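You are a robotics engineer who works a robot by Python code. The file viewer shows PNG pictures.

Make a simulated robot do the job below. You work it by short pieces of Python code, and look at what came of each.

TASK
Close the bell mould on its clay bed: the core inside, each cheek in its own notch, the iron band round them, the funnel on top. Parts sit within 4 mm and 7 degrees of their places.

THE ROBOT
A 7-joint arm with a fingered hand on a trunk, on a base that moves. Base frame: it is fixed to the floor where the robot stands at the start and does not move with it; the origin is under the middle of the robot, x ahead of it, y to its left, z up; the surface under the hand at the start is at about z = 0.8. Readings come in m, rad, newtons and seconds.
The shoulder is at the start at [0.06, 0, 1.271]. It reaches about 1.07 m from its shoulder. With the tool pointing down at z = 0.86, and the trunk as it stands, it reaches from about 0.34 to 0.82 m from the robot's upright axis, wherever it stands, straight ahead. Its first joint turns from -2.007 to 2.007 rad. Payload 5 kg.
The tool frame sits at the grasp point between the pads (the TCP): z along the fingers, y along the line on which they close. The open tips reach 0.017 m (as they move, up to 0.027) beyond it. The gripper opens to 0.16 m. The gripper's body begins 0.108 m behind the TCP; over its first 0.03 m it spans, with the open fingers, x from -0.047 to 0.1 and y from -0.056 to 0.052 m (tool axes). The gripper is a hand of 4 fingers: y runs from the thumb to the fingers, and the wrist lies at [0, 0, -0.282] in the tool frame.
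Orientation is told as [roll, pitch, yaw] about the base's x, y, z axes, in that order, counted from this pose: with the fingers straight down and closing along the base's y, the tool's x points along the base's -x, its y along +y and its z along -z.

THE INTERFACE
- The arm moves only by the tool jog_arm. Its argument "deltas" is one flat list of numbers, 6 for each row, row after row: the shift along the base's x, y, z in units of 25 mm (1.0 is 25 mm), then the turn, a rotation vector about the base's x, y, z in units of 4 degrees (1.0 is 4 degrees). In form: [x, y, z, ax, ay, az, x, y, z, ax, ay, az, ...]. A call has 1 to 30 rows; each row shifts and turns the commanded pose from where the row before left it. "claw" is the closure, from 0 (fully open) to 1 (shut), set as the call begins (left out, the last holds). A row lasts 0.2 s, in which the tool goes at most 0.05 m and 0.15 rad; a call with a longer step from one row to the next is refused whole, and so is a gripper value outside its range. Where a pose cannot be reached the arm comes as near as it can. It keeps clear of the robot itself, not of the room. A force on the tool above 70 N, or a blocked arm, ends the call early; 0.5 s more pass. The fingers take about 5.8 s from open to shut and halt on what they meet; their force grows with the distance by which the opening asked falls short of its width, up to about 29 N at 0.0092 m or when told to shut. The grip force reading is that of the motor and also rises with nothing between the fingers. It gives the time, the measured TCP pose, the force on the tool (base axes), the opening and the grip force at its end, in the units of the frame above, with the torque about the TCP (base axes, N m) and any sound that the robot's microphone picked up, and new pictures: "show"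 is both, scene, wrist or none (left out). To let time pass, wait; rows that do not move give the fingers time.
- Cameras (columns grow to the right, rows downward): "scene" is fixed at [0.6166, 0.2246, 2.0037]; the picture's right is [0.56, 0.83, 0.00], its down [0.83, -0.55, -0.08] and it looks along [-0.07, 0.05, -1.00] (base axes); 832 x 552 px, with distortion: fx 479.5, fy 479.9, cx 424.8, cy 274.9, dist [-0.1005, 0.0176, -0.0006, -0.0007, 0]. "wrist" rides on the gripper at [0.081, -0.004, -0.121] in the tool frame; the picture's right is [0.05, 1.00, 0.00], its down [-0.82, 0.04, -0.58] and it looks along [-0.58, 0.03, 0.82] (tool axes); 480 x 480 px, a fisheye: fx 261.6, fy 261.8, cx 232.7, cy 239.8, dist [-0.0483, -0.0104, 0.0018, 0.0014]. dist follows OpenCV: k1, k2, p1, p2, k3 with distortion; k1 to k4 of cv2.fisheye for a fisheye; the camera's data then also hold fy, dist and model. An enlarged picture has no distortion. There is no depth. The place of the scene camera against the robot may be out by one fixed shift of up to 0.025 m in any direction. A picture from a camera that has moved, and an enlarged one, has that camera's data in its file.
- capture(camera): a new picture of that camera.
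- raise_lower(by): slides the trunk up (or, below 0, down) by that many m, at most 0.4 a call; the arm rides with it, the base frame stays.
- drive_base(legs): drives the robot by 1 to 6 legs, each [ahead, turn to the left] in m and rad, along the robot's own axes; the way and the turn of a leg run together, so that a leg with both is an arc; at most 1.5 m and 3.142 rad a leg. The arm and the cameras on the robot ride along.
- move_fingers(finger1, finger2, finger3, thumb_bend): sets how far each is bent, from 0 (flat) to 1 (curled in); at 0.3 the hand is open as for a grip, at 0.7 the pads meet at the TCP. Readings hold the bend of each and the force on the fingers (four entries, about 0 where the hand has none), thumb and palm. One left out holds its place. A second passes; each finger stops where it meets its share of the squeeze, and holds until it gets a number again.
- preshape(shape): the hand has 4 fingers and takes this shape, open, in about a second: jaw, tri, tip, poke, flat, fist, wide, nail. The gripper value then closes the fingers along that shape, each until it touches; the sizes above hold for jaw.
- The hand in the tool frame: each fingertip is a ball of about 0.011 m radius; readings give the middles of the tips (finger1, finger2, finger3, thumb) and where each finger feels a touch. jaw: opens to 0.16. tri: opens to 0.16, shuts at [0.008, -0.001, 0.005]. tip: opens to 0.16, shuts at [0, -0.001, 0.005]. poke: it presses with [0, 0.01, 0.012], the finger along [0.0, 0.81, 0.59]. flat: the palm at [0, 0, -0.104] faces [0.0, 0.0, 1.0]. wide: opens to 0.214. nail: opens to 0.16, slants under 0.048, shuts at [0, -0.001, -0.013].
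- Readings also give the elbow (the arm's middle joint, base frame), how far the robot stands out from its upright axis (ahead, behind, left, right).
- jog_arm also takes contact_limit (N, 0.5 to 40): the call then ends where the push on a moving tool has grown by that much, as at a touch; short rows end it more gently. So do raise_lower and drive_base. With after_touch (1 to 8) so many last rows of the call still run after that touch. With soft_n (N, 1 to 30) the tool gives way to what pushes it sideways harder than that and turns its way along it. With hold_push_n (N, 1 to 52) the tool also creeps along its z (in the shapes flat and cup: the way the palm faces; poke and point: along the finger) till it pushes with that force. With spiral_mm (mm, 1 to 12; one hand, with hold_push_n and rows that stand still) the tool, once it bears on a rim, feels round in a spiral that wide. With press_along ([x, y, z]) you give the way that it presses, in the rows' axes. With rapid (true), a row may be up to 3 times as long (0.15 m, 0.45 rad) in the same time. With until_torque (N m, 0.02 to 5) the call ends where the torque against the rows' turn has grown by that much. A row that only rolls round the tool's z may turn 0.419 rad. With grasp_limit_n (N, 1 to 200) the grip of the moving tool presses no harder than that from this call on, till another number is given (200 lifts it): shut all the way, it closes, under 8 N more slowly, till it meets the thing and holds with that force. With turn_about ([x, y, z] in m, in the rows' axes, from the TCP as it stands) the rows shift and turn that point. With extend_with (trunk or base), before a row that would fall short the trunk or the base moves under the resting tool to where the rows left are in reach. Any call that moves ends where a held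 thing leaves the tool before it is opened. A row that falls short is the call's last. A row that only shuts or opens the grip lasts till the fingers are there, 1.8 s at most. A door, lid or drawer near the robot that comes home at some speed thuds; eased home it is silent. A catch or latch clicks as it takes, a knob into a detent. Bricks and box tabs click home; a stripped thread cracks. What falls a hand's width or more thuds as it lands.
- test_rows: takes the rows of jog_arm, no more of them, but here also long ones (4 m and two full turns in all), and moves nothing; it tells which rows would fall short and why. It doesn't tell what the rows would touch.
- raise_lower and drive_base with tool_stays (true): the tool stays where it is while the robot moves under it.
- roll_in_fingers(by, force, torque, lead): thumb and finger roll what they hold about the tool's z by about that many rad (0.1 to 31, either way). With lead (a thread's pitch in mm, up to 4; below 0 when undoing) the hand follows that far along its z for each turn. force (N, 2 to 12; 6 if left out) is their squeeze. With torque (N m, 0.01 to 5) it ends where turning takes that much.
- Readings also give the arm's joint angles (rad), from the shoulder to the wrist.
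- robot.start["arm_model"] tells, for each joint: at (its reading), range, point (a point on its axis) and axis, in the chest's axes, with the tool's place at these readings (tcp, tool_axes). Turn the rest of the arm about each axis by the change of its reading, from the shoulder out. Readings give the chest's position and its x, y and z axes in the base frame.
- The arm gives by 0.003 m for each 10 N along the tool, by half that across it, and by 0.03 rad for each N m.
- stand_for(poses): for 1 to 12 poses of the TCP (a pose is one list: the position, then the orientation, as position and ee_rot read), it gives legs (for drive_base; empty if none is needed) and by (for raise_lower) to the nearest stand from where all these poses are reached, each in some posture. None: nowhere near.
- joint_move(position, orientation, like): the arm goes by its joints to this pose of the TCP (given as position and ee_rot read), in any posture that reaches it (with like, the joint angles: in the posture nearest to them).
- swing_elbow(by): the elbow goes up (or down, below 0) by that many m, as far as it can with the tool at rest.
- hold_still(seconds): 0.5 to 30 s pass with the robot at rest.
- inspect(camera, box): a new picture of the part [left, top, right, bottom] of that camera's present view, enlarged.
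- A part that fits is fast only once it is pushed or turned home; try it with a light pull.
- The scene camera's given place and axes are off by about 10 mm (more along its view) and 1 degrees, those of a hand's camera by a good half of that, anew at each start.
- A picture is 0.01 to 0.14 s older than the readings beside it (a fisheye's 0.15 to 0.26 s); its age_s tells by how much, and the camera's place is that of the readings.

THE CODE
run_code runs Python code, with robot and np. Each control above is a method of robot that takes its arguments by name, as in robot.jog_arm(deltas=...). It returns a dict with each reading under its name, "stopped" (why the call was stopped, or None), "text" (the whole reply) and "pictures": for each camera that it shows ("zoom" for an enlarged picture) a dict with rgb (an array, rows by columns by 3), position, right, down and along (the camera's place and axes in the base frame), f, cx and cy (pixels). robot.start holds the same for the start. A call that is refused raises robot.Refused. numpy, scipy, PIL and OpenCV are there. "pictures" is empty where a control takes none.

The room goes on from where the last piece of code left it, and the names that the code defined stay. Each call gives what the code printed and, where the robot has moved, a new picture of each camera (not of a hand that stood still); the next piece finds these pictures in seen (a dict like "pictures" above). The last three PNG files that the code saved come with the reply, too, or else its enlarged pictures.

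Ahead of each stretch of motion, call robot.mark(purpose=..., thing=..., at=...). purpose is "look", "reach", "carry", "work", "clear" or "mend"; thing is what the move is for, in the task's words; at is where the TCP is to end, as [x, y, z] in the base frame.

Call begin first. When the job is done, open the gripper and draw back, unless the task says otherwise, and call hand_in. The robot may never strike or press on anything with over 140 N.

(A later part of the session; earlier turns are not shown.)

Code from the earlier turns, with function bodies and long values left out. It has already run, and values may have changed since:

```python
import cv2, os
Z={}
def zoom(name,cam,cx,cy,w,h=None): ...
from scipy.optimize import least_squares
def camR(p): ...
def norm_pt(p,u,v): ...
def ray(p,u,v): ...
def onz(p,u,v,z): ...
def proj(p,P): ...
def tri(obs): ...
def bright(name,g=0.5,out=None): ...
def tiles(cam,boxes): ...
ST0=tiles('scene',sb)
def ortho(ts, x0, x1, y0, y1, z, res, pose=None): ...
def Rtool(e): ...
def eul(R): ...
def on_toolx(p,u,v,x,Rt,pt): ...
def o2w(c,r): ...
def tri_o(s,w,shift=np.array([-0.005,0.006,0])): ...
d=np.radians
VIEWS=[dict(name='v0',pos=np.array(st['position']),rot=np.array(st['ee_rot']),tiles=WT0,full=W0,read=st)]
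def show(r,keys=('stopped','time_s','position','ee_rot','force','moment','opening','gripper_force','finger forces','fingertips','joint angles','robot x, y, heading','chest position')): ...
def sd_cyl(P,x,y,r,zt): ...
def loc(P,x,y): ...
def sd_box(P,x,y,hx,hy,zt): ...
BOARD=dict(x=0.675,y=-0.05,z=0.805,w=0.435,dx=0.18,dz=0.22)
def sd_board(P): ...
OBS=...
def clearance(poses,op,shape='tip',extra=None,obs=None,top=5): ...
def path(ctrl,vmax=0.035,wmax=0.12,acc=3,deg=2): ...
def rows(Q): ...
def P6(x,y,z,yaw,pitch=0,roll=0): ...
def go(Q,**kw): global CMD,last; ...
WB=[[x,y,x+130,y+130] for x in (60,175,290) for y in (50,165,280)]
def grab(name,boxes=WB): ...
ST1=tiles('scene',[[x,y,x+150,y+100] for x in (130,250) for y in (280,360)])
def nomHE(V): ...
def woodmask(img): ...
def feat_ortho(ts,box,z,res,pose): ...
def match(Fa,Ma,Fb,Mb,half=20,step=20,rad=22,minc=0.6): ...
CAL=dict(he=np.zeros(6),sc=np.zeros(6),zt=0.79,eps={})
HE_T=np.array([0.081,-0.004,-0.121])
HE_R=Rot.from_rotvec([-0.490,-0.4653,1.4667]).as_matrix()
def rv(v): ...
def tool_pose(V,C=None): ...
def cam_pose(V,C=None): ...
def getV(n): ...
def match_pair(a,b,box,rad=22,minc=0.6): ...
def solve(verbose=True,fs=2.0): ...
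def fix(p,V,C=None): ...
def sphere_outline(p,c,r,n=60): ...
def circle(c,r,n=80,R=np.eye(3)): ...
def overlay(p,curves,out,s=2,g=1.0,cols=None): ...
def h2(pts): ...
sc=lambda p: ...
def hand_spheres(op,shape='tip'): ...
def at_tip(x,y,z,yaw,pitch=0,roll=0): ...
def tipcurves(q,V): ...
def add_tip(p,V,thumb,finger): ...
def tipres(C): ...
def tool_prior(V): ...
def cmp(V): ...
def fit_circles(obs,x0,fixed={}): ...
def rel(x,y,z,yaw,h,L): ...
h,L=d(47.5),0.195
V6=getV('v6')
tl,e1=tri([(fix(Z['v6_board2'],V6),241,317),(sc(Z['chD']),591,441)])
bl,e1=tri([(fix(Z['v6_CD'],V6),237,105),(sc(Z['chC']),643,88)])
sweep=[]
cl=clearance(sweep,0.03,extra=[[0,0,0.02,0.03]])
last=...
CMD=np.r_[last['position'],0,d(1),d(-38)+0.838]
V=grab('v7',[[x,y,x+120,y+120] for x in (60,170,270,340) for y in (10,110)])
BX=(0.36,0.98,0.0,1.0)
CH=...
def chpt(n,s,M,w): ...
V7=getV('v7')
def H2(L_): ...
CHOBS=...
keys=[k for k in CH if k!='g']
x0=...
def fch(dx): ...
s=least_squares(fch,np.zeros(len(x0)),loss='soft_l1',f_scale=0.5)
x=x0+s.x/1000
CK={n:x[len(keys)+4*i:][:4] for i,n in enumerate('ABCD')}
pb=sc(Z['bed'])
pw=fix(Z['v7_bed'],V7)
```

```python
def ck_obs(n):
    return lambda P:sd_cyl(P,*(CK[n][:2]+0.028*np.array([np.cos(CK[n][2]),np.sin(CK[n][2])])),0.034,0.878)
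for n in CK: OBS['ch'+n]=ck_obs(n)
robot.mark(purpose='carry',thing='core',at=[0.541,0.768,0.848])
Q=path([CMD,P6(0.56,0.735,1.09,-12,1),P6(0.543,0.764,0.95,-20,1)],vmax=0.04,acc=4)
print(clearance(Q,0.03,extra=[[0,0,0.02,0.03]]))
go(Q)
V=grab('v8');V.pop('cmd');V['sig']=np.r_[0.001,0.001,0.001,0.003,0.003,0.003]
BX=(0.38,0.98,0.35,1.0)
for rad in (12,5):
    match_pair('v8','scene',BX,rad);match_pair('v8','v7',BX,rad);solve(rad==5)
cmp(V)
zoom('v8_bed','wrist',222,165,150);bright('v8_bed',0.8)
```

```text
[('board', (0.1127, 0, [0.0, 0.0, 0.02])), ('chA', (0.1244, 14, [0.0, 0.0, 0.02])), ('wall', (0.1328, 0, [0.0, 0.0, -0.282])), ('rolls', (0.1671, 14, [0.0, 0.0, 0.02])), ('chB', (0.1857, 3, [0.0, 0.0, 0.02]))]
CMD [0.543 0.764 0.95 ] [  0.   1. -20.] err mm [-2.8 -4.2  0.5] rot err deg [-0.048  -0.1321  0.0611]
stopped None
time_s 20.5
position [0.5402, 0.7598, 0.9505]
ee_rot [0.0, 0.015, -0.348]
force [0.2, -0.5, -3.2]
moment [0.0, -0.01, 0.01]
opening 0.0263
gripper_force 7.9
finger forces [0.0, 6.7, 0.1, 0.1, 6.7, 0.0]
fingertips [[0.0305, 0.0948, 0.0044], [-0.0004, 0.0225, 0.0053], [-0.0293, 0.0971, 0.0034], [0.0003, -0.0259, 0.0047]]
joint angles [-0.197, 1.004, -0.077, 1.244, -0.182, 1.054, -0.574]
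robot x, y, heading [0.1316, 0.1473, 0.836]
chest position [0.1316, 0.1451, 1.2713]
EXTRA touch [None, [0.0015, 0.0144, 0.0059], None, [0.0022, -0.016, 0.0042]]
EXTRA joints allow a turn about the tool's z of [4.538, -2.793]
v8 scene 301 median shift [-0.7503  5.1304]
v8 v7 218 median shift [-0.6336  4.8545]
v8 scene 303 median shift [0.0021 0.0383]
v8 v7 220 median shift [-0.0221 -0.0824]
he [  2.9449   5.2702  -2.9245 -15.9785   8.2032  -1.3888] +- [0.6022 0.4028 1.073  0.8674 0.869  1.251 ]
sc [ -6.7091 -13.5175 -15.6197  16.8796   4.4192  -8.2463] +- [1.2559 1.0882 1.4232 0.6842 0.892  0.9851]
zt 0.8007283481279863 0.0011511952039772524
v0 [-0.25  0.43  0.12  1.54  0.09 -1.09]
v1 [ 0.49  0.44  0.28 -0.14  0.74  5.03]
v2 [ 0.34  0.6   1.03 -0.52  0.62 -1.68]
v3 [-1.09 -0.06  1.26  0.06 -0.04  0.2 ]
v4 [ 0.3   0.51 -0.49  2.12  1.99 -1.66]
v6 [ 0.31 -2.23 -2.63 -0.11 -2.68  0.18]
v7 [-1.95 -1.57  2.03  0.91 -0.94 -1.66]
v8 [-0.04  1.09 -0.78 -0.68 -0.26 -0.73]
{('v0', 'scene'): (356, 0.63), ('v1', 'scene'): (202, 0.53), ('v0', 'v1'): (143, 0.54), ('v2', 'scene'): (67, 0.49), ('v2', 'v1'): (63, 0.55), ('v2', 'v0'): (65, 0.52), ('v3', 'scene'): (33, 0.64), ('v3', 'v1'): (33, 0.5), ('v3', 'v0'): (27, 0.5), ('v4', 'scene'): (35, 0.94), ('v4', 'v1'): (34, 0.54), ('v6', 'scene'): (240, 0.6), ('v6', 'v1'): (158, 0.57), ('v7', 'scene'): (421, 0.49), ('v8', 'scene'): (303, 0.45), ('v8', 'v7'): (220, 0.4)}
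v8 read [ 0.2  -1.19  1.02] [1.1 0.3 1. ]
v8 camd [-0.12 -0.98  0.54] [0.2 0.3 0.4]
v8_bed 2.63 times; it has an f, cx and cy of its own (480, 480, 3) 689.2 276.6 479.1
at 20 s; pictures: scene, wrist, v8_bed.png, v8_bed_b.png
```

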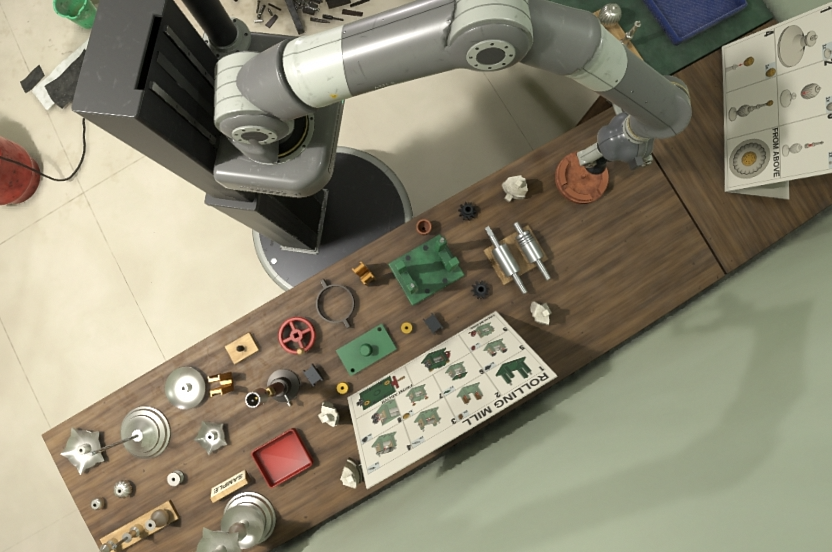

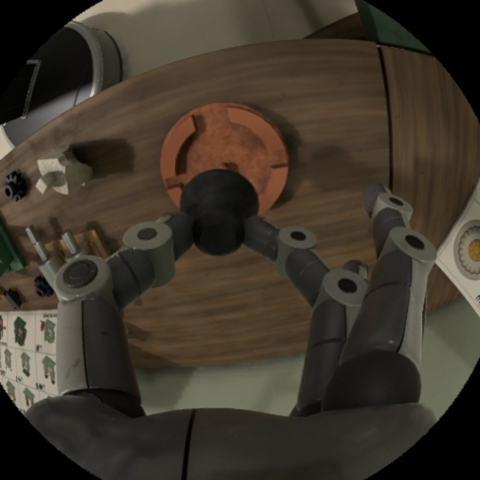

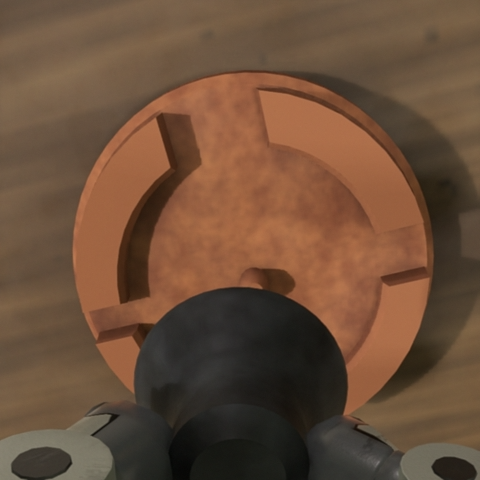

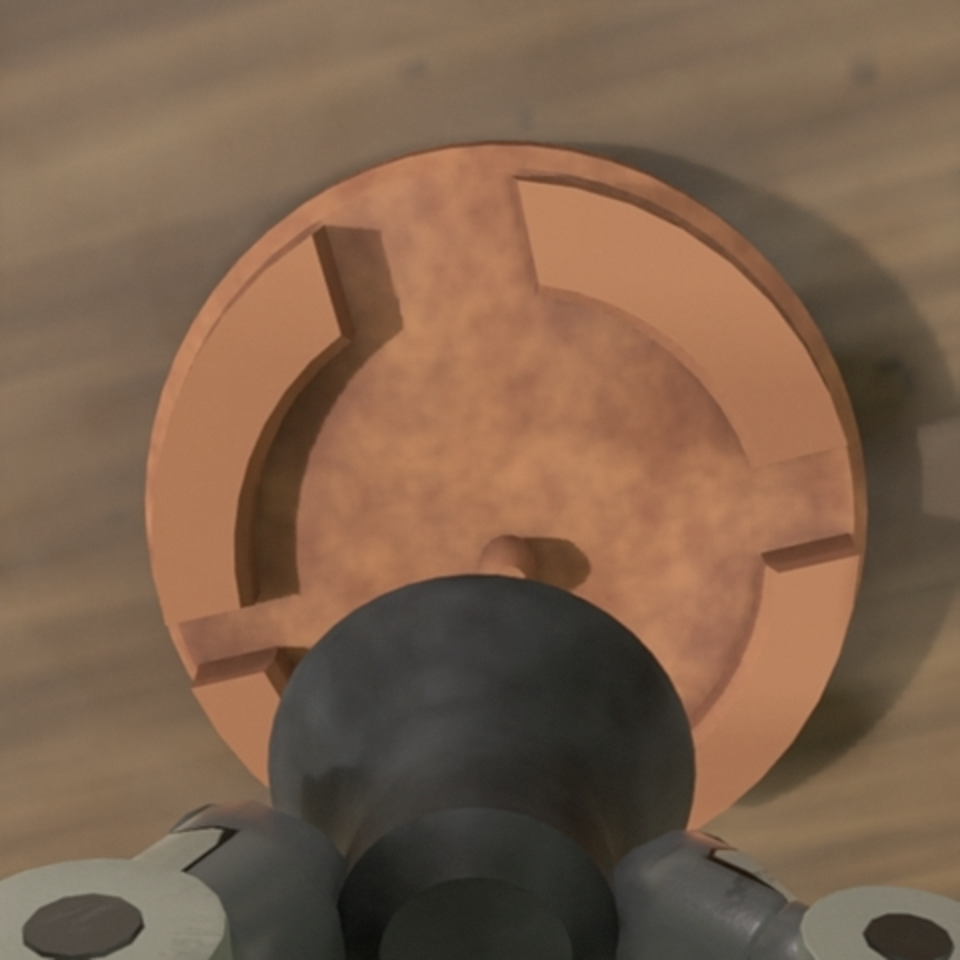

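```python
V8=getV('v8')
BEDOBS=[('scene',Z['bed'],[(0,'ti',1,539,375),(0,'to',1,567,418),(0,'bi',1,527,385),(0,'bo',1,556,427),(0,'ti',-1,472,419),(0,'to',-1,495,461),
(1,'ti',1,537,173),(1,'to',1,578,148),(1,'bi',1,528,183),(1,'ti',-1,564,229),(1,'to',-1,611,200),
(2,'ti',1,303,173),(2,'to',1,281,135),(2,'ti',-1,393,121),(2,'to',-1,369,82),(2,'bi',-1,384,136),(2,'bo',-1,357,91),
(3,'ti',1,306,362),(3,'to',1,268,386),(3,'bo',1,257,393),(3,'ti',-1,286,330),(3,'to',-1,246,353),(3,'bo',-1,237,362)]),
('v8',Z['v8_bed'],[(i,k,s,*h2([(u,v)])[0]) for i,k,s,u,v in [(2,'to',1,313,234),(2,'ti',1,341,337),(2,'bo',1,324,225),(2,'to',-1,514,179),(2,'ti',-1,539,286),(1,'to',1,846,446),(1,'to',-1,860,553),(1,'ti',-1,777,572),(1,'bi',-1,761,555),(1,'bo',-1,851,533),(3,'to',-1,178,624),(3,'ti',-1,241,607),(3,'to',1,192,688),(3,'ti',1,266,671),(3,'bo',1,197,667),(3,'bi',1,278,647)]])]
BED=dict(x=0.541,y=0.767,a=d(-4),zf=0.812,zr=0.825,Ro=0.063,Rit=0.049,Rib=0.047,w0=0.026,w1=0.019,w2=0.033,w3=0.012)
def bedpt(i,k,s,B):
    w=B['w%d'%i]/2;R={'ti':B['Rit'],'bi':B['Rib']}.get(k,B['Ro'])
    return rv([0,0,B['a']+i*np.pi/2])@np.array([np.sqrt(R*R-w*w),s*w,B['zr'] if k[0]=='t' else B['zf']])+[B['x'],B['y'],0]
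def fit_bed():
    ks=list(BED);x0=np.array([BED[k] for k in ks]);pics=[fix(p,getV(n)) for n,p,_ in BEDOBS]
    def f(dx):
        B=dict(zip(ks,x0+dx/1000));r=[]
        for p,(_,_,L_) in zip(pics,BEDOBS):
            P=np.array([bedpt(*l[:3],B) for l in L_]);r.append(((proj(p,P)-np.array([l[3:] for l in L_]))*np.linalg.norm(P[0]-p['position'])/p['f']*1000).ravel())
        return np.concatenate(r)
    s=least_squares(f,np.zeros(len(x0)),loss='soft_l1',f_scale=0.4);BED.update({k:float(v) for k,v in zip(ks,x0+s.x/1000)});print('rms',np.sqrt(np.mean(s.fun**2)),{k:round(v,4) for k,v in BED.items()},np.degrees(BED['a']))
fit_bed()
# edge-based pose refinement
from scipy.ndimage import map_coordinates
def edge_fit(pics,curvefn,x0,sig,rads=(3.0,1.5,0.8),verbose=True,ming=0.012):
    # curvefn(x,pic)-> list of 3D polylines ; rads in mm
    x0=np.array(x0,float);x=x0.copy()
    ims=[cv2.GaussianBlur(np.log(p['rgb'].astype(np.float32)+12),(0,0),1.0) for p in pics]
    for rad in rads:
        data=[]
        for p,im in zip(pics,ims):
            cs=curvefn(x,p);uv=[proj(p,c) for c in cs]
            tg=np.vstack([np.gradient(u,axis=0) for u in uv]);uv=np.vstack(uv);nn=np.c_[-tg[:,1],tg[:,0]];nn/=np.linalg.norm(nn,axis=1)[:,None]+1e-9
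            P=np.vstack(cs);mm=((P-p['position'])@p['along']).mean()/p['f']*1000
            ts=np.arange(-max(rad/mm,2),max(rad/mm,2)+0.01,0.25);S=uv[:,None]+nn[:,None]*ts[None,:,None]
            prof=np.stack([map_coordinates(im[...,c],[S[...,1],S[...,0]],order=1,mode='nearest') for c in range(3)],-1)
            from scipy.ndimage import gaussian_filter1d
            g=np.linalg.norm(gaussian_filter1d(prof,2,axis=1,order=1),axis=2)*4
            k=(g*np.exp(-0.5*(ts/ts[-1])**2)).argmax(1);gm=g[np.arange(len(k)),k];h_,w_=im.shape[:2]
            ok=(gm>ming)&(k>1)&(k<len(ts)-2)&(uv[:,0]>3)&(uv[:,0]<w_-4)&(uv[:,1]>3)&(uv[:,1]<h_-4)
            if 'vis' in p: ok&=p['vis'](P,x,p)
            data.append((ok,uv+nn*ts[k][:,None],nn,mm))
        def f(dx):
            xx=x0+dx*sig;r=[]
            for p,(ok,tgt,nn,mm) in zip(pics,data):
                e=((proj(p,np.vstack(curvefn(xx,p)))-tgt)*nn).sum(1)[ok]*mm;c_=max(rad/4,0.15)
                r.append(np.sign(e)*c_*np.sqrt(np.log1p((e/c_)**2))/0.3)
            return np.concatenate(r+[dx])
        s=least_squares(f,(x-x0)/sig,max_nfev=30);x=x0+s.x*sig
    if verbose: print('edges',[int(dd[0].sum()) for dd in data],'median mm',round(float(np.median(np.abs(s.fun[:-len(x)]))*0.3),3),'sd',(np.sqrt(np.diag(np.linalg.inv(s.jac.T@s.jac)))*sig*1000).round(2))
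    return x
def intool(p):
    q=dict(p);q['position']=HE_T+CAL['he'][:3];q['right'],q['down'],q['along']=(rv(CAL['he'][3:])@HE_R).T;return q
def core_curves(x,p):
    R=rv(x[3:6]);o=x[:3];az=p['az'];t=az+np.linspace(-1.3,1.3,40)
    return [o+np.c_[0.0272*np.cos(t),0.0272*np.sin(t),0*t]@R.T,circle(o+R@[0,0,0.0358],0.015,50,R),circle(o+R@[0,0,0.0412],0.0099,40,R)]
p=zoom('v8_core','wrist',220,213,100);q=fix(p,V8);q['az']=CMD[5]+np.pi
tp,tR=tool_pose(V8)
xc=edge_fit([q],core_curves,np.r_[tp+[-0.001,0,-0.035],0,0,0],np.r_[0.003,0.003,0.002,0.03,0.03,1e-5]);print(xc,tp,xc[:3]-tp,np.degrees(eul(tR)))
overlay(q,core_curves(xc,q),'a.png',g=0.5);
```

```text
rms 0.5671839173057436 {'x': 0.5421, 'y': 0.7619, 'a': -0.0705, 'zf': 0.8161, 'zr': 0.8259, 'Ro': 0.0642, 'Rit': 0.0492, 'Rib': 0.0485, 'w0': 0.0265, 'w1': 0.0193, 'w2': 0.0333, 'w3': 0.0123} -4.039010619284172
v8_core 4.56 times; it has an f, cx and cy of its own (480, 480, 3) 1192.2 302.4 370.7
edges [130] median mm 0.06 sd [0.11 0.09 0.26 2.76 3.16 0.01]
[ 0.5378  0.7608  0.9158 -0.0144 -0.0093  0.    ] [0.54   0.761  0.9495] [-0.0022 -0.0002 -0.0337] [ -0.0551   0.8231 -19.9983]
at 20 s; pictures: v8_core.png, a.png
```

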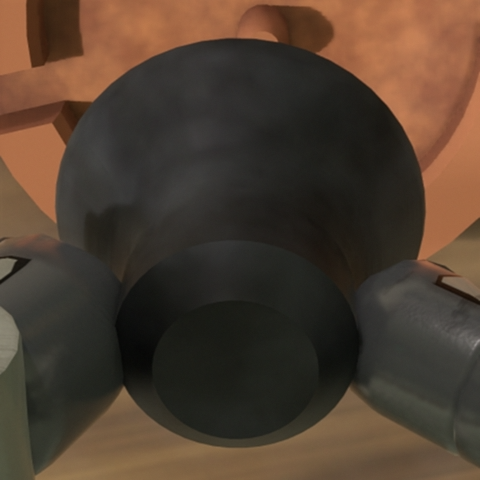

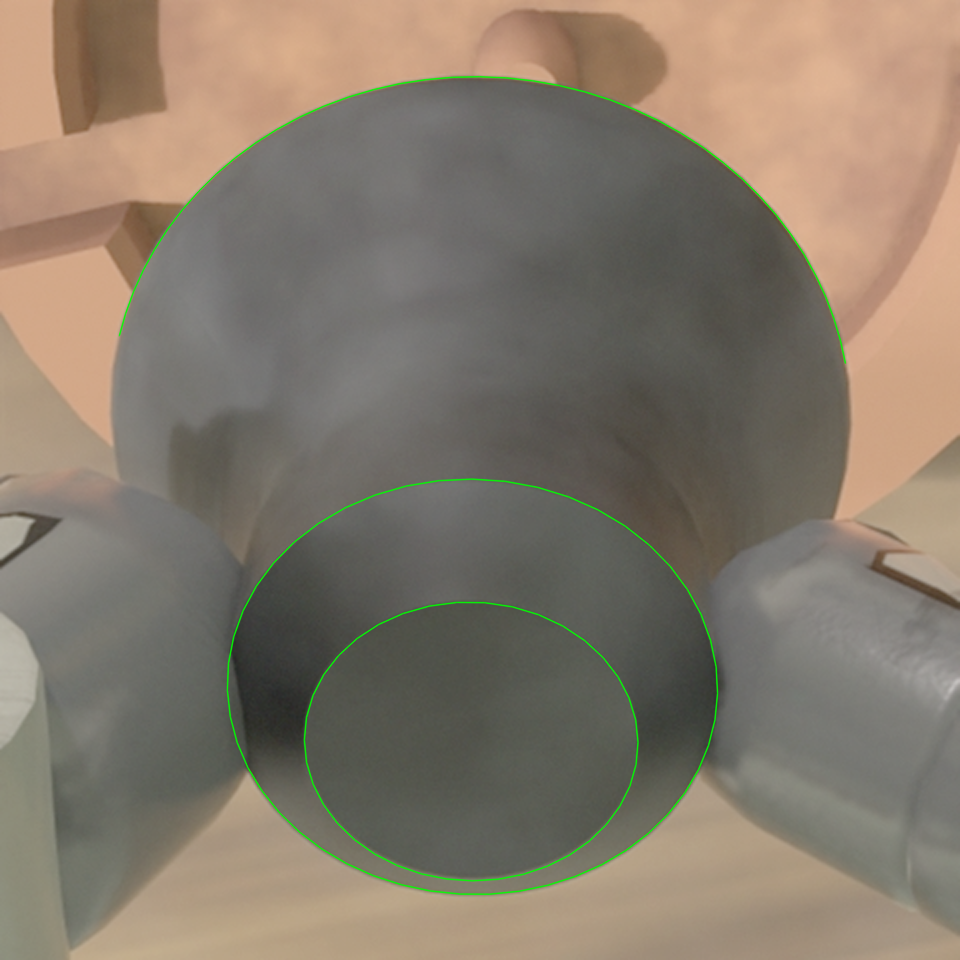

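```python
def rebase(V):
    global CMD
    tp,tR=tool_pose(V);CMD=CMD.copy();CMD[:3]=tp
rebase(V8)
T=CMD.copy();T[:3]+=np.r_[BED['x'],BED['y'],BED['zf']+0.016]-xc[:3]
Q=path([CMD,T+[0,0,0.03,0,0,0],T],vmax=0.025)
robot.mark(purpose='carry',thing='core',at=(T[:3]-[0,0,0.016]).tolist())
go(Q)
def localize(name,box,refs,boxes=WB,rads=(8,)):
    V=grab(name,boxes);V['sig']=np.r_[0.001,0.001,0.001,0.003,0.003,0.003]
    for rad in rads:
        for r_ in refs: match_pair(name,r_,box,rad)
        solve(False)
    cmp(V);return V
BXB=(0.40,0.85,0.5,1.0)
V=localize('v9',BXB,['scene','v8']);fit_bed()
def bed_curves(B,az=None):
    cs=[]
    for i in range(4):
        for R,k in ((B['Ro'],'to'),(B['Rit'],'ti')):
            a0=B['a']+i*np.pi/2+np.arcsin(B['w%d'%i]/2/R);a1=B['a']+(i+1)*np.pi/2-np.arcsin(B['w%d'%((i+1)%4)]/2/R)
            t=np.linspace(a0,a1,20);cs.append(np.c_[B['x']+R*np.cos(t),B['y']+R*np.sin(t),0*t+B['zr']])
        for s in (1,-1): cs.append(np.linspace(bedpt(i,'ti',s,B),bedpt(i,'to',s,B),8))
    return cs
p=zoom('v9_bed','wrist',222,200,190);q=fix(p,V);q['az']=CMD[5]+np.pi
tp,tR=tool_pose(V)
xc=edge_fit([q],core_curves,np.r_[tp+[-0.002,0,-0.0337],0,0,0],np.r_[0.003,0.003,0.002,0.03,0.03,1e-5]);print(xc,tp,xc[:3]-tp)
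overlay(q,core_curves(xc,q)+bed_curves(BED),'a.png',g=0.7);
```

```text
CMD [0.5442 0.762  0.8658] [  0.   1. -20.] err mm [0.2619 0.3608 0.8875] rot err deg [-0.048  -0.1321  0.0611]
stopped None
time_s 22.1
position [0.5445, 0.7624, 0.8667]
ee_rot [0.0, 0.015, -0.348]
force [-0.2, -0.3, -3.9]
moment [-0.02, 0.0, -0.03]
opening 0.0263
gripper_force 7.5
finger forces [0.1, 6.8, 0.0, 0.0, 6.8, 0.0]
fingertips [[0.0305, 0.0948, 0.0044], [-0.0004, 0.0225, 0.0053], [-0.0293, 0.0971, 0.0034], [0.0003, -0.0259, 0.0047]]
joint angles [-0.183, 1.161, -0.063, 1.168, -0.154, 0.956, -0.548]
robot x, y, heading [0.1316, 0.1473, 0.836]
chest position [0.1315, 0.1451, 1.2713]
EXTRA touch [None, [0.002, 0.0146, 0.0058], None, [0.0028, -0.0157, 0.0042]]
EXTRA joints allow a turn about the tool's z of [4.189, -2.793]
v9 scene 160 median shift [-0.2304  1.6017]
v9 v8 156 median shift [-0.2467  1.6288]
v9 read [-0.56 -0.08  0.68] [ 1.1 -0.6  0.6]
v9 camd [ 0.89 -1.91  0.89] [ 0.5 -1.9  0.3]
v9 cmd [-0.82 -0.44 -0.21] [ 1.9  1.7 -0.5]
rms 0.5668280537674913 {'x': 0.5418, 'y': 0.7612, 'a': -0.0703, 'zf': 0.8164, 'zr': 0.8261, 'Ro': 0.0641, 'Rit': 0.0492, 'Rib': 0.0484, 'w0': 0.0265, 'w1': 0.0193, 'w2': 0.0333, 'w3': 0.0123} -4.030635434482856
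v9_bed 2.11 times; it has an f, cx and cy of its own (480, 480, 3) 553.1 270.4 348.8
edges [130] median mm 0.037 sd [0.11 0.1  0.25 2.82 3.09 0.01]
[ 0.5429  0.7622  0.8321 -0.015  -0.0075 -0.    ] [0.5451 0.7625 0.866 ] [-0.0022 -0.0002 -0.0339]
at 22 s; pictures: scene, wrist, v9_bed.png, a.png
```

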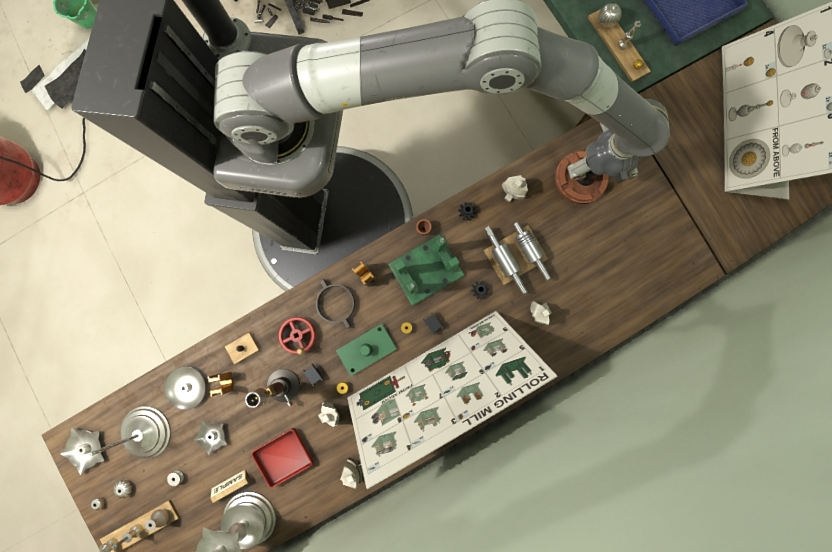

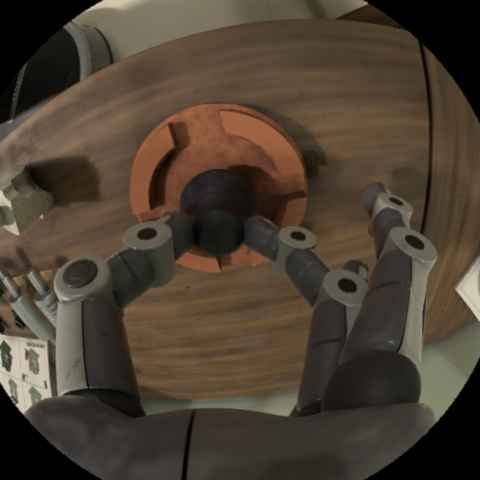

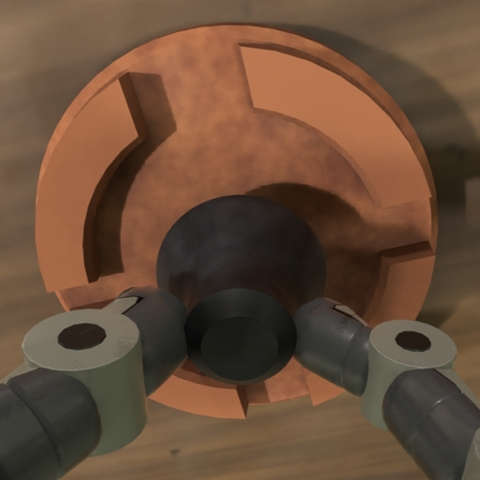

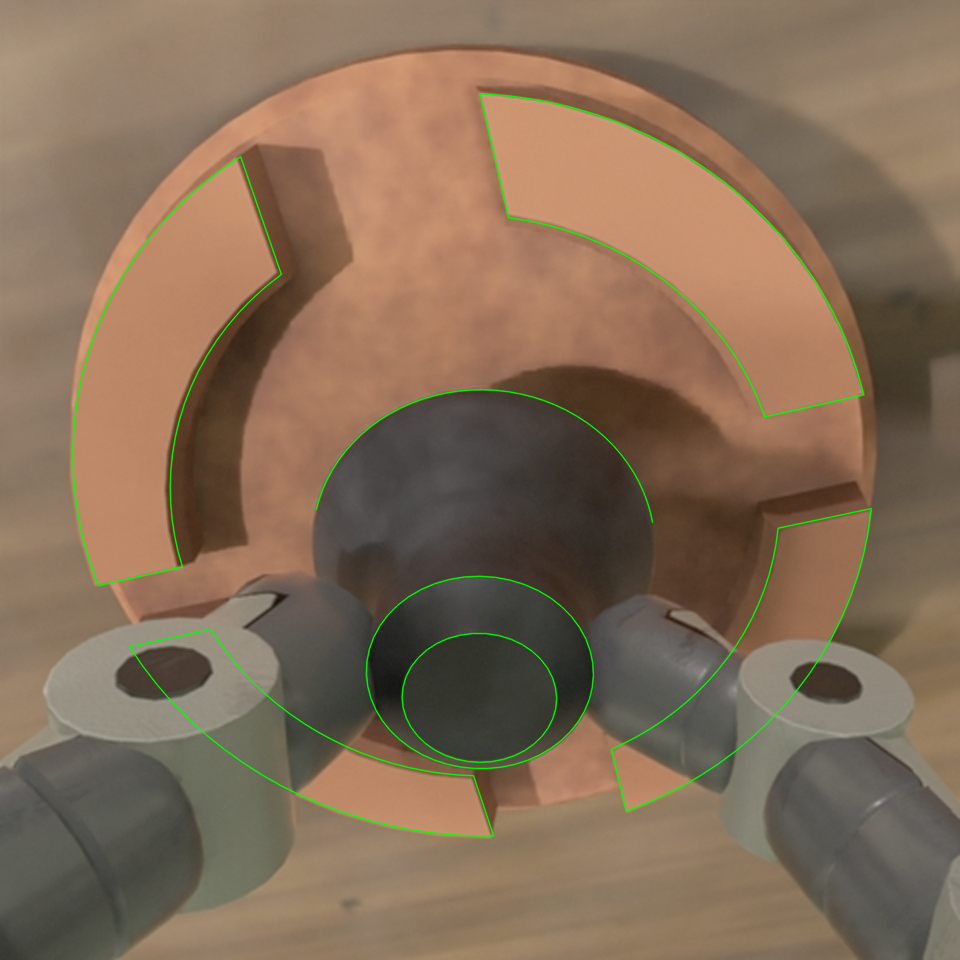

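```python
rebase(V)
T=CMD.copy();T[:3]+=np.r_[BED['x'],BED['y'],BED['zf']-0.001]-xc[:3]
Q=np.array([CMD]+[T+[0,0,z,0,0,0] for z in (0.014,0.011,0.008,0.006,0.004,0.0025,0.0015,0.0007,0)])
robot.mark(purpose='carry',thing='core',at=T[:3].tolist())
go(Q,contact_limit=5)
V=localize('v10',BXB,['scene','v8'])
p=zoom('v10_bed','wrist',222,200,190);q=fix(p,V);q['az']=CMD[5]+np.pi
tp,tR=tool_pose(V)
xc=edge_fit([q],core_curves,np.r_[tp+[-0.002,0,-0.0337],0,0,0],np.r_[0.003,0.003,0.002,0.03,0.03,1e-5]);print(xc,tp,xc[:3]-tp);fit_bed()
overlay(q,core_curves(xc,q)+bed_curves(BED),'a.png',g=0.7);
```

```text
CMD [0.5433 0.7615 0.8506] [  0.       0.8594 -19.9389] err mm [0. 0. 0.] rot err deg [0. 0. 0.]
stopped stopped in row 9: the force on the tool changed by as much as was asked; the commanded pose now lies on the row's line, as far along as the tool got
time_s 24.7
position [0.5433, 0.7615, 0.8506]
ee_rot [0.0, 0.015, -0.348]
force [-0.1, -0.8, -0.9]
moment [-0.02, 0.02, -0.01]
opening 0.0263
gripper_force 8.1
finger forces [0.0, 6.9, 0.0, 0.0, 8.1, 0.1]
fingertips [[0.0305, 0.0948, 0.0044], [-0.0004, 0.0225, 0.0053], [-0.0293, 0.0971, 0.0034], [-0.0001, -0.0267, 0.0045]]
joint angles [-0.183, 1.187, -0.059, 1.159, -0.148, 0.935, -0.541]
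robot x, y, heading [0.1316, 0.1473, 0.836]
chest position [0.1315, 0.145, 1.2713]
EXTRA touch [None, [0.0006, 0.0134, 0.0066], None, [0.0019, -0.0158, 0.0039]]
EXTRA joints allow a turn about the tool's z of [4.189, -2.793]
EXTRA stopped in row 9 the force on the tool changed by as much as was asked; the commanded pose now lies on the row's line, as far along as the tool got
v10 scene 150 median shift [1.1978 0.2443]
v10 v8 147 median shift [1.2728 0.1994]
v10 read [-0.44 -0.08 -0.95] [-0.9  0.7  0.7]
v10 camd [ 0.69 -1.13 -1.66] [-0.1 -2.1  0.7]
v10 cmd [-0.44 -0.08 -0.95] [-0.9  0.7  0.7]
v10_bed 2.11 times; it has an f, cx and cy of its own (480, 480, 3) 553.1 270.4 348.8
edges [129] median mm 0.037 sd [0.11 0.09 0.25 2.79 3.16 0.01]
[ 0.5415  0.7616  0.818  -0.0024 -0.0053  0.    ] [0.5437 0.7616 0.8515] [-0.0023  0.0001 -0.0336]
rms 0.5667992890237167 {'x': 0.5419, 'y': 0.761, 'a': -0.0704, 'zf': 0.8163, 'zr': 0.826, 'Ro': 0.0641, 'Rit': 0.0492, 'Rib': 0.0484, 'w0': 0.0264, 'w1': 0.0192, 'w2': 0.0333, 'w3': 0.0123} -4.035361473145699
at 25 s; pictures: scene, wrist, v10_bed.png, a.png
```

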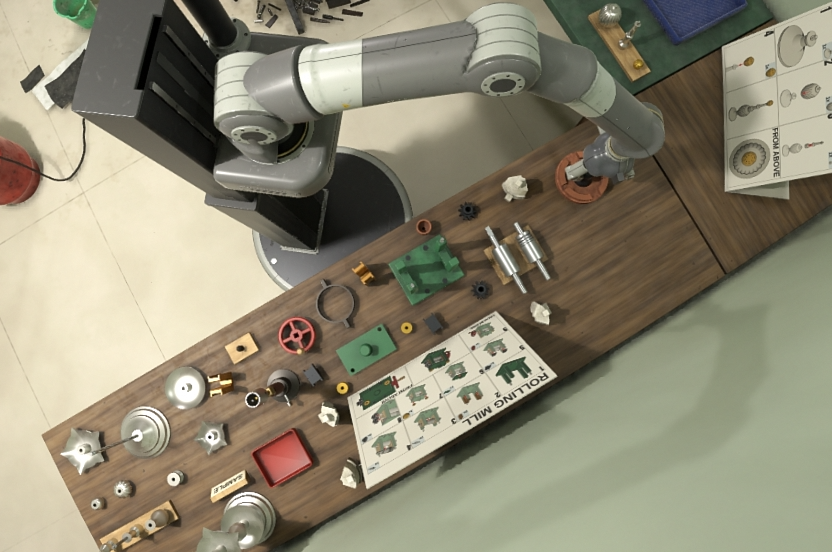

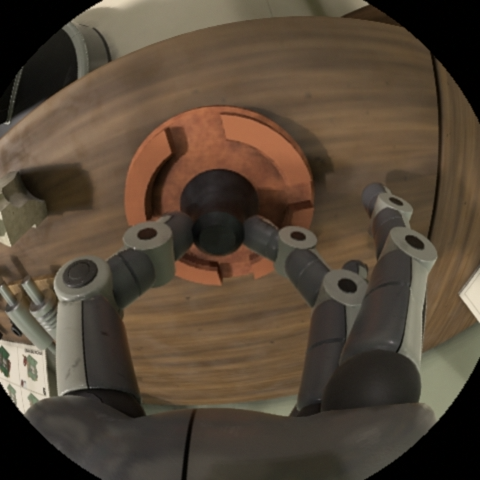

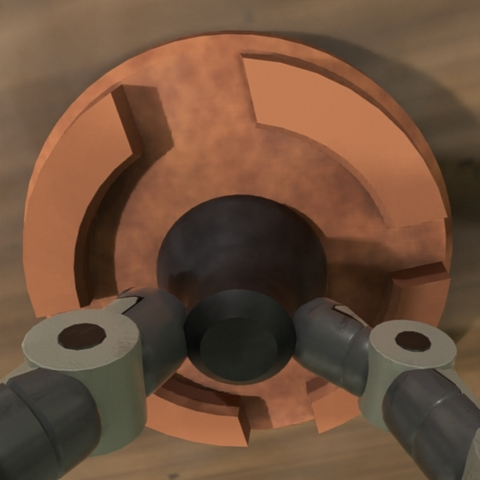

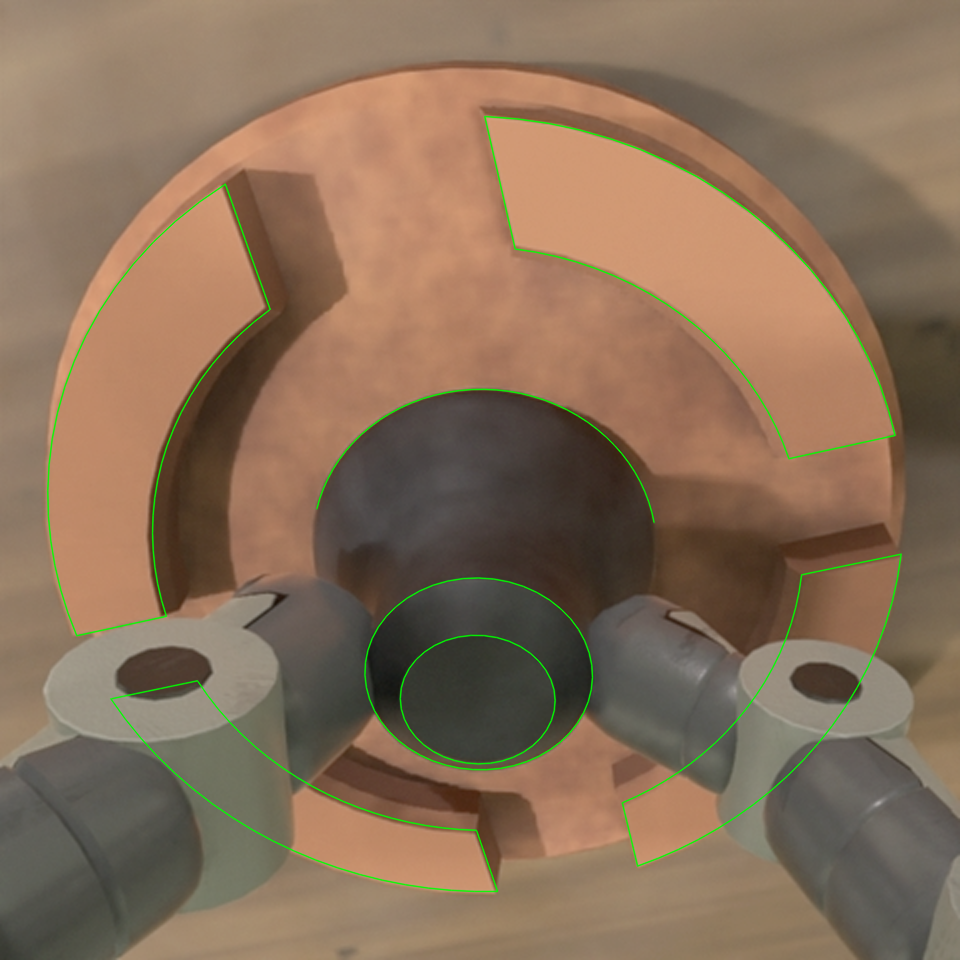

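```python
rebase(V);CMD[3:]=[0,d(1),d(-20)]
robot.mark(purpose='clear',thing='core',at=(CMD[:3]+[0,0,0.06]).tolist())
go([CMD,CMD],claw=0.74)
def knob(n,dz=0.0,flip=False,pitch=0,roll=2.5):
    X,Y,a=CK[n][:3];return at_tip(X+0.0315*np.cos(a),Y+0.0315*np.sin(a),CAL['zt']+0.073+dz,np.degrees(a)+flip,pitch,roll)
CK['A'][1]-=0.005
if last['opening']>0.036:
    robot.mark(purpose='reach',thing='cheek',at=knob('A')[:3].tolist())
    Q=path([CMD,CMD+[0,0,0.09,0,0,0],knob('A',0.085),knob('A',0.04)],vmax=0.03)
    print(clearance(Q,0.04))
    go(Q,claw=0.77)
    BXA=(0.38,0.8,0.3,0.9)
    V=localize('v11',BXA,['scene','v8'],rads=(10,))
    p=zoom('v11_A','wrist',222,185,130);bright('v11_A',1.0)
```

```text
CMD [0.5437 0.7616 0.8515] [  0.   1. -20.] err mm [ 0.5603  2.1152 -1.1457] rot err deg [ 0.0058 -0.1517  0.0601]
stopped None
time_s 26.0
position [0.5443, 0.7637, 0.8504]
ee_rot [0.001, 0.015, -0.348]
force [-0.6, 0.2, 0.0]
moment [0.01, -0.02, 0.04]
opening 0.0412
gripper_force 0.1
finger forces [0.1, 0.0, 0.0, 0.1, 0.0, 0.0]
fingertips [[0.0302, 0.122, -0.0118], [0.0, 0.0307, 0.0065], [-0.0299, 0.123, -0.0133], [0.0005, -0.0336, 0.0043]]
joint angles [-0.185, 1.19, -0.061, 1.152, -0.15, 0.937, -0.539]
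robot x, y, heading [0.1316, 0.1473, 0.836]
chest position [0.1314, 0.145, 1.2713]
EXTRA mean force [0.2, -0.59, 0.01]
EXTRA joints allow a turn about the tool's z of [4.189, -2.793]
[('chA', (0.023, 12, [0.0, -0.031, 0.004])), ('rolls', (0.0584, 12, [0.0, 0.031, 0.006])), ('chB', (0.1822, 12, [-0.03, 0.124, -0.014])), ('mill', (0.1856, 12, [0.0, -0.054, -0.04])), ('board', (0.2545, 12, [-0.03, 0.124, -0.014]))]
CMD [0.4717 0.5915 0.9189] [  2.5      0.     -68.9264] err mm [-0.5717  2.3277  0.5176] rot err deg [-0.0836  0.3752  0.1143]
stopped None
time_s 28.9
position [0.4711, 0.5938, 0.9194]
ee_rot [0.037, 0.001, -1.201]
force [0.4, 0.8, -0.4]
moment [-0.01, -0.05, 0.0]
opening 0.0365
gripper_force 0.0
finger forces [0.0, 0.0, 0.0, 0.0, 0.0, 0.0]
fingertips [[0.0295, 0.1226, -0.0128], [-0.0001, 0.0289, 0.0073], [-0.0295, 0.1213, -0.012], [-0.001, -0.0314, 0.0035]]
joint angles [-0.304, 0.737, -0.239, 1.963, 0.195, 0.518, 0.168]
robot x, y, heading [0.1316, 0.1473, 0.836]
chest position [0.1314, 0.145, 1.2713]
EXTRA joints allow a turn about the tool's z of [3.84, -4.189]
v11 scene 134 median shift [0.7258 0.316 ]
v11 v8 82 median shift [0.7022 0.28  ]
v11 read [-1.46  0.71 -0.47] [0.9 1.  1. ]
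v11 camd [ 0.88 -0.03 -0.04] [-1.5  1.   1.1]
v11 cmd [-0.88 -1.61 -0.99] [ 2.4 -5.5 -1. ]
v11_A 3.28 times; it has an f, cx and cy of its own (480, 480, 3) 859.1 281.6 445.0
at 29 s; pictures: scene, wrist, v11_A.png, v11_A_b.png
```

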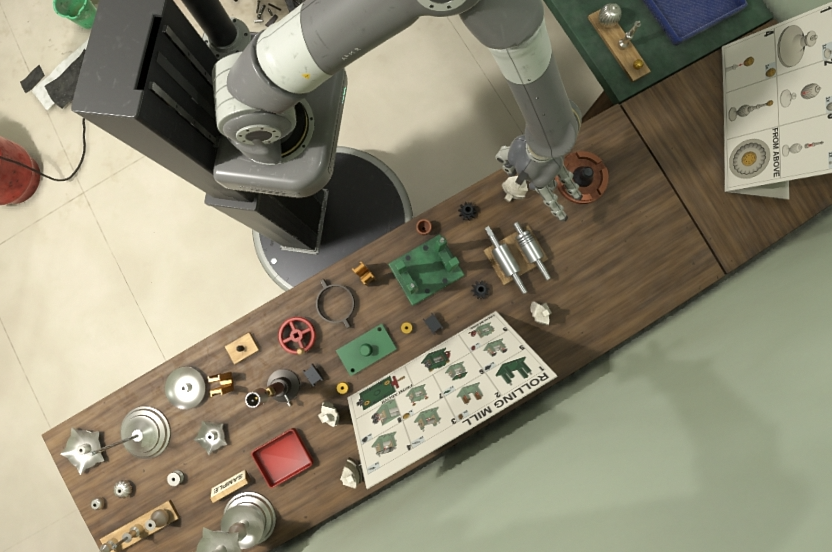

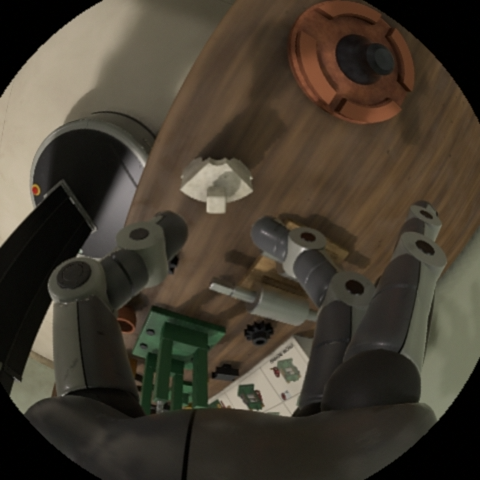

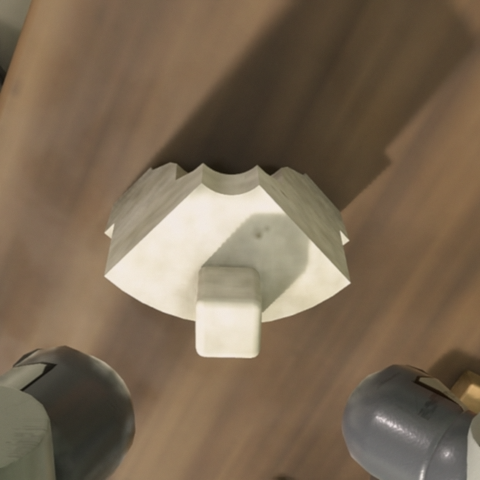

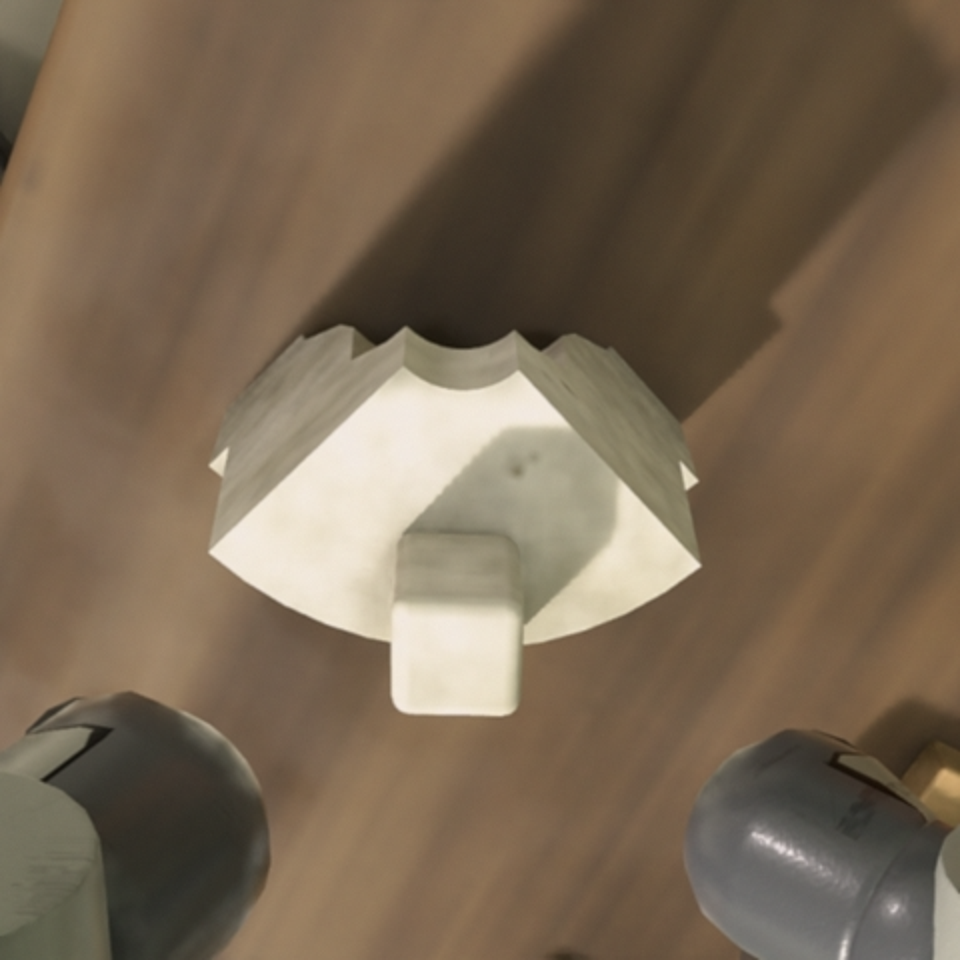

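```python
V11=getV('v11')
_chpt=chpt
def chpt(n,s,M,w):
    c=np.sqrt(0.5)
    if n=='si': return np.array([c*(M['ri']+M['g']),s*c*(M['ri']-M['g']),M['hs']])
    if n=='kib': return np.array([M['k0'],s*M['kw'],M['H']])
    return _chpt(n,s,M,w)
CH['hs']=0.046
CHV=['scene','v7','scene','v7','scene','v6','scene','v6','v11']
CHOBS.append(('A',Z['v11_A'],H2([('ti',1,519,370),('ti',-1,404,366),('to',1,702,566),('to',-1,208,551),('ft',1,698,482),('ft',-1,208,465),('bb',1,686,490),('bb',-1,221,476),('bi',1,609,346),('bi',-1,301,335),('si',1,515,330),('si',-1,407,326),('ko',1,520,717),('ko',-1,390,715),('ki',1,524,602),('ki',-1,391,599),('kib',1,518,534),('kib',-1,399,531)])))
CHOBS=[(n,fix(p,getV(vn)),L_) for (n,p,L_),vn in zip(CHOBS,CHV)]
keys=list(CH);x0=np.r_[[CH[k] for k in keys],np.concatenate([CK[n] for n in 'ABCD'])]
def fch(dx):
    x=x0+dx/1000;M=dict(zip(keys,x));r=[[(M['g']-0.0003)/0.0005]]
    for (n,p,L_),vn in zip(CHOBS,CHV):
        X,Y,a,w=x[len(keys)+4*'ABCD'.index(n):][:4]
        P=np.array([chpt(k,s,M,w) for k,s,_,_ in L_])@rv([0,0,a]).T+[X,Y,CAL['zt']]
        r.append(((proj(p,P)-np.array([l[2:] for l in L_]))*((P[0]-p['position'])@p['along'])/p['f']*1000).ravel()*(2 if vn=='v11' else 1))
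    return np.concatenate(r)
s=least_squares(fch,np.zeros(len(x0)),loss='soft_l1',f_scale=0.5);x=x0+s.x/1000
CH.update({k:float(v) for k,v in zip(keys,x)});print('rms',np.sqrt(np.mean(s.fun**2)),{k:round(v*1000,1) for k,v in CH.items()},CAL['zt'],CAL['he']*1000)
CK={n:x[len(keys)+4*i:][:4].copy() for i,n in enumerate('ABCD')}
for n in CK: print(n,CK[n],np.degrees(CK[n][2]))
def cheek_local():
    M=CH;cs=[]
    def ln(a,b,n,t0=0.08,t1=0.92): t=np.linspace(t0,t1,n)[:,None];cs.append(a*(1-t)+b*t)
    def arc(r,z,a0,a1,n): t=np.radians(np.linspace(a0,a1,n));cs.append(np.c_[r*np.cos(t),r*np.sin(t),0*t+z])
    for s in (1,-1):
        c=lambda k:chpt(k,s,M,0)
        ln(c('ti'),c('to'),20);ln(c('to'),c('bb'),10);ln(c('ft'),c('bb'),3,0.25,0.75);ln(c('bi'),c('fb'),12);ln(c('fb'),c('ft'),8)
        arc(M['Rt'],M['H'],s*15,s*43,14)
    arc(M['ri'],M['H'],-38,38,8);arc(M['ri'],M['hs'],-38,38,8)
    ln(chpt('ko',1,M,0),chpt('ko',-1,M,0),5,0.2,0.8)
    return cs
CHL=cheek_local()
def chR(x): return rv([x[3],x[4],0])@rv([0,0,x[5]])
def cheek_curves(x,p=None):
    R=chR(x);return [c@R.T+x[:3] for c in CHL]
def finger_vis(V):
    tp,tR=tool_pose(V);S=hand_spheres(V['read']['opening']);C_=tp+S[:,:3]@tR.T
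    def vis(P,x,p):
        o=p['position'];D=P-o;Ln=np.linalg.norm(D,axis=1);D=D/Ln[:,None];t=D@(C_-o).T
        dist=np.sqrt(np.maximum(((C_-o)**2).sum(1)[None]-t*t,0))
        return ~((dist<S[:,3][None]+0.001)&(t>0.04)&(t<Ln[:,None]+0.005)).any(1)
    return vis
q=fix(Z['v11_A'],V11);q['vis']=finger_vis(V11)
xa=edge_fit([q],cheek_curves,np.r_[CK['A'][:2],CAL['zt'],0,0,CK['A'][2]],np.r_[0.003,0.003,0.002,0.03,0.03,0.05],rads=(1.5,0.8));print(xa,np.degrees(xa[3:]))
overlay(q,cheek_curves(xa),'a.png')
q=fix(zoom('v11_bed','wrist',352,62,90),V11);overlay(q,bed_curves(BED)+[circle([BED['x'],BED['y'],BED['zf']+z],r) for z,r in ((0,0.0272),(0.0358,0.015),(0.0412,0.0099))],'b.png',g=0.6);
```

```text
rms 0.6493969026592002 {'ri': 9.0, 'Rt': 40.0, 'H': 60.3, 'Rb': 43.1, 'Rf': 46.5, 'hf': 22.7, 'Rf0': 46.4, 'Ri0': 31.0, 'g': 0.3, 'rt': 60.7, 'ht': 11.1, 'k0': 25.2, 'k1': 38.9, 'kw': 6.6, 'Hk': 77.8, 'hs': 46.0} 0.801067717916322 [  3.0432   5.2853  -3.0565 -15.7074   8.286   -1.5763]
A [ 0.46    0.622  -1.2021  0.0154] -68.874091062382
B [0.7573 0.4333 1.4819 0.0296] 84.90843798745505
C [ 0.6744 -0.0593 -1.6341  0.0224] -93.6288443231681
D [ 0.8145 -0.1526  1.4571  0.0095] 83.48623316670194
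edges [155] median mm 0.037 sd [0.13 0.12 0.26 1.86 1.83 2.33]
[ 0.4599  0.622   0.8009 -0.0008 -0.0018 -1.2015] [ -0.0456  -0.1051 -68.843 ]
v11_bed 1.01 times; it has an f, cx and cy of its own (480, 480, 3) 264.3 -87.0 566.6
at 29 s; pictures: a.png, v11_bed.png, b.png
```

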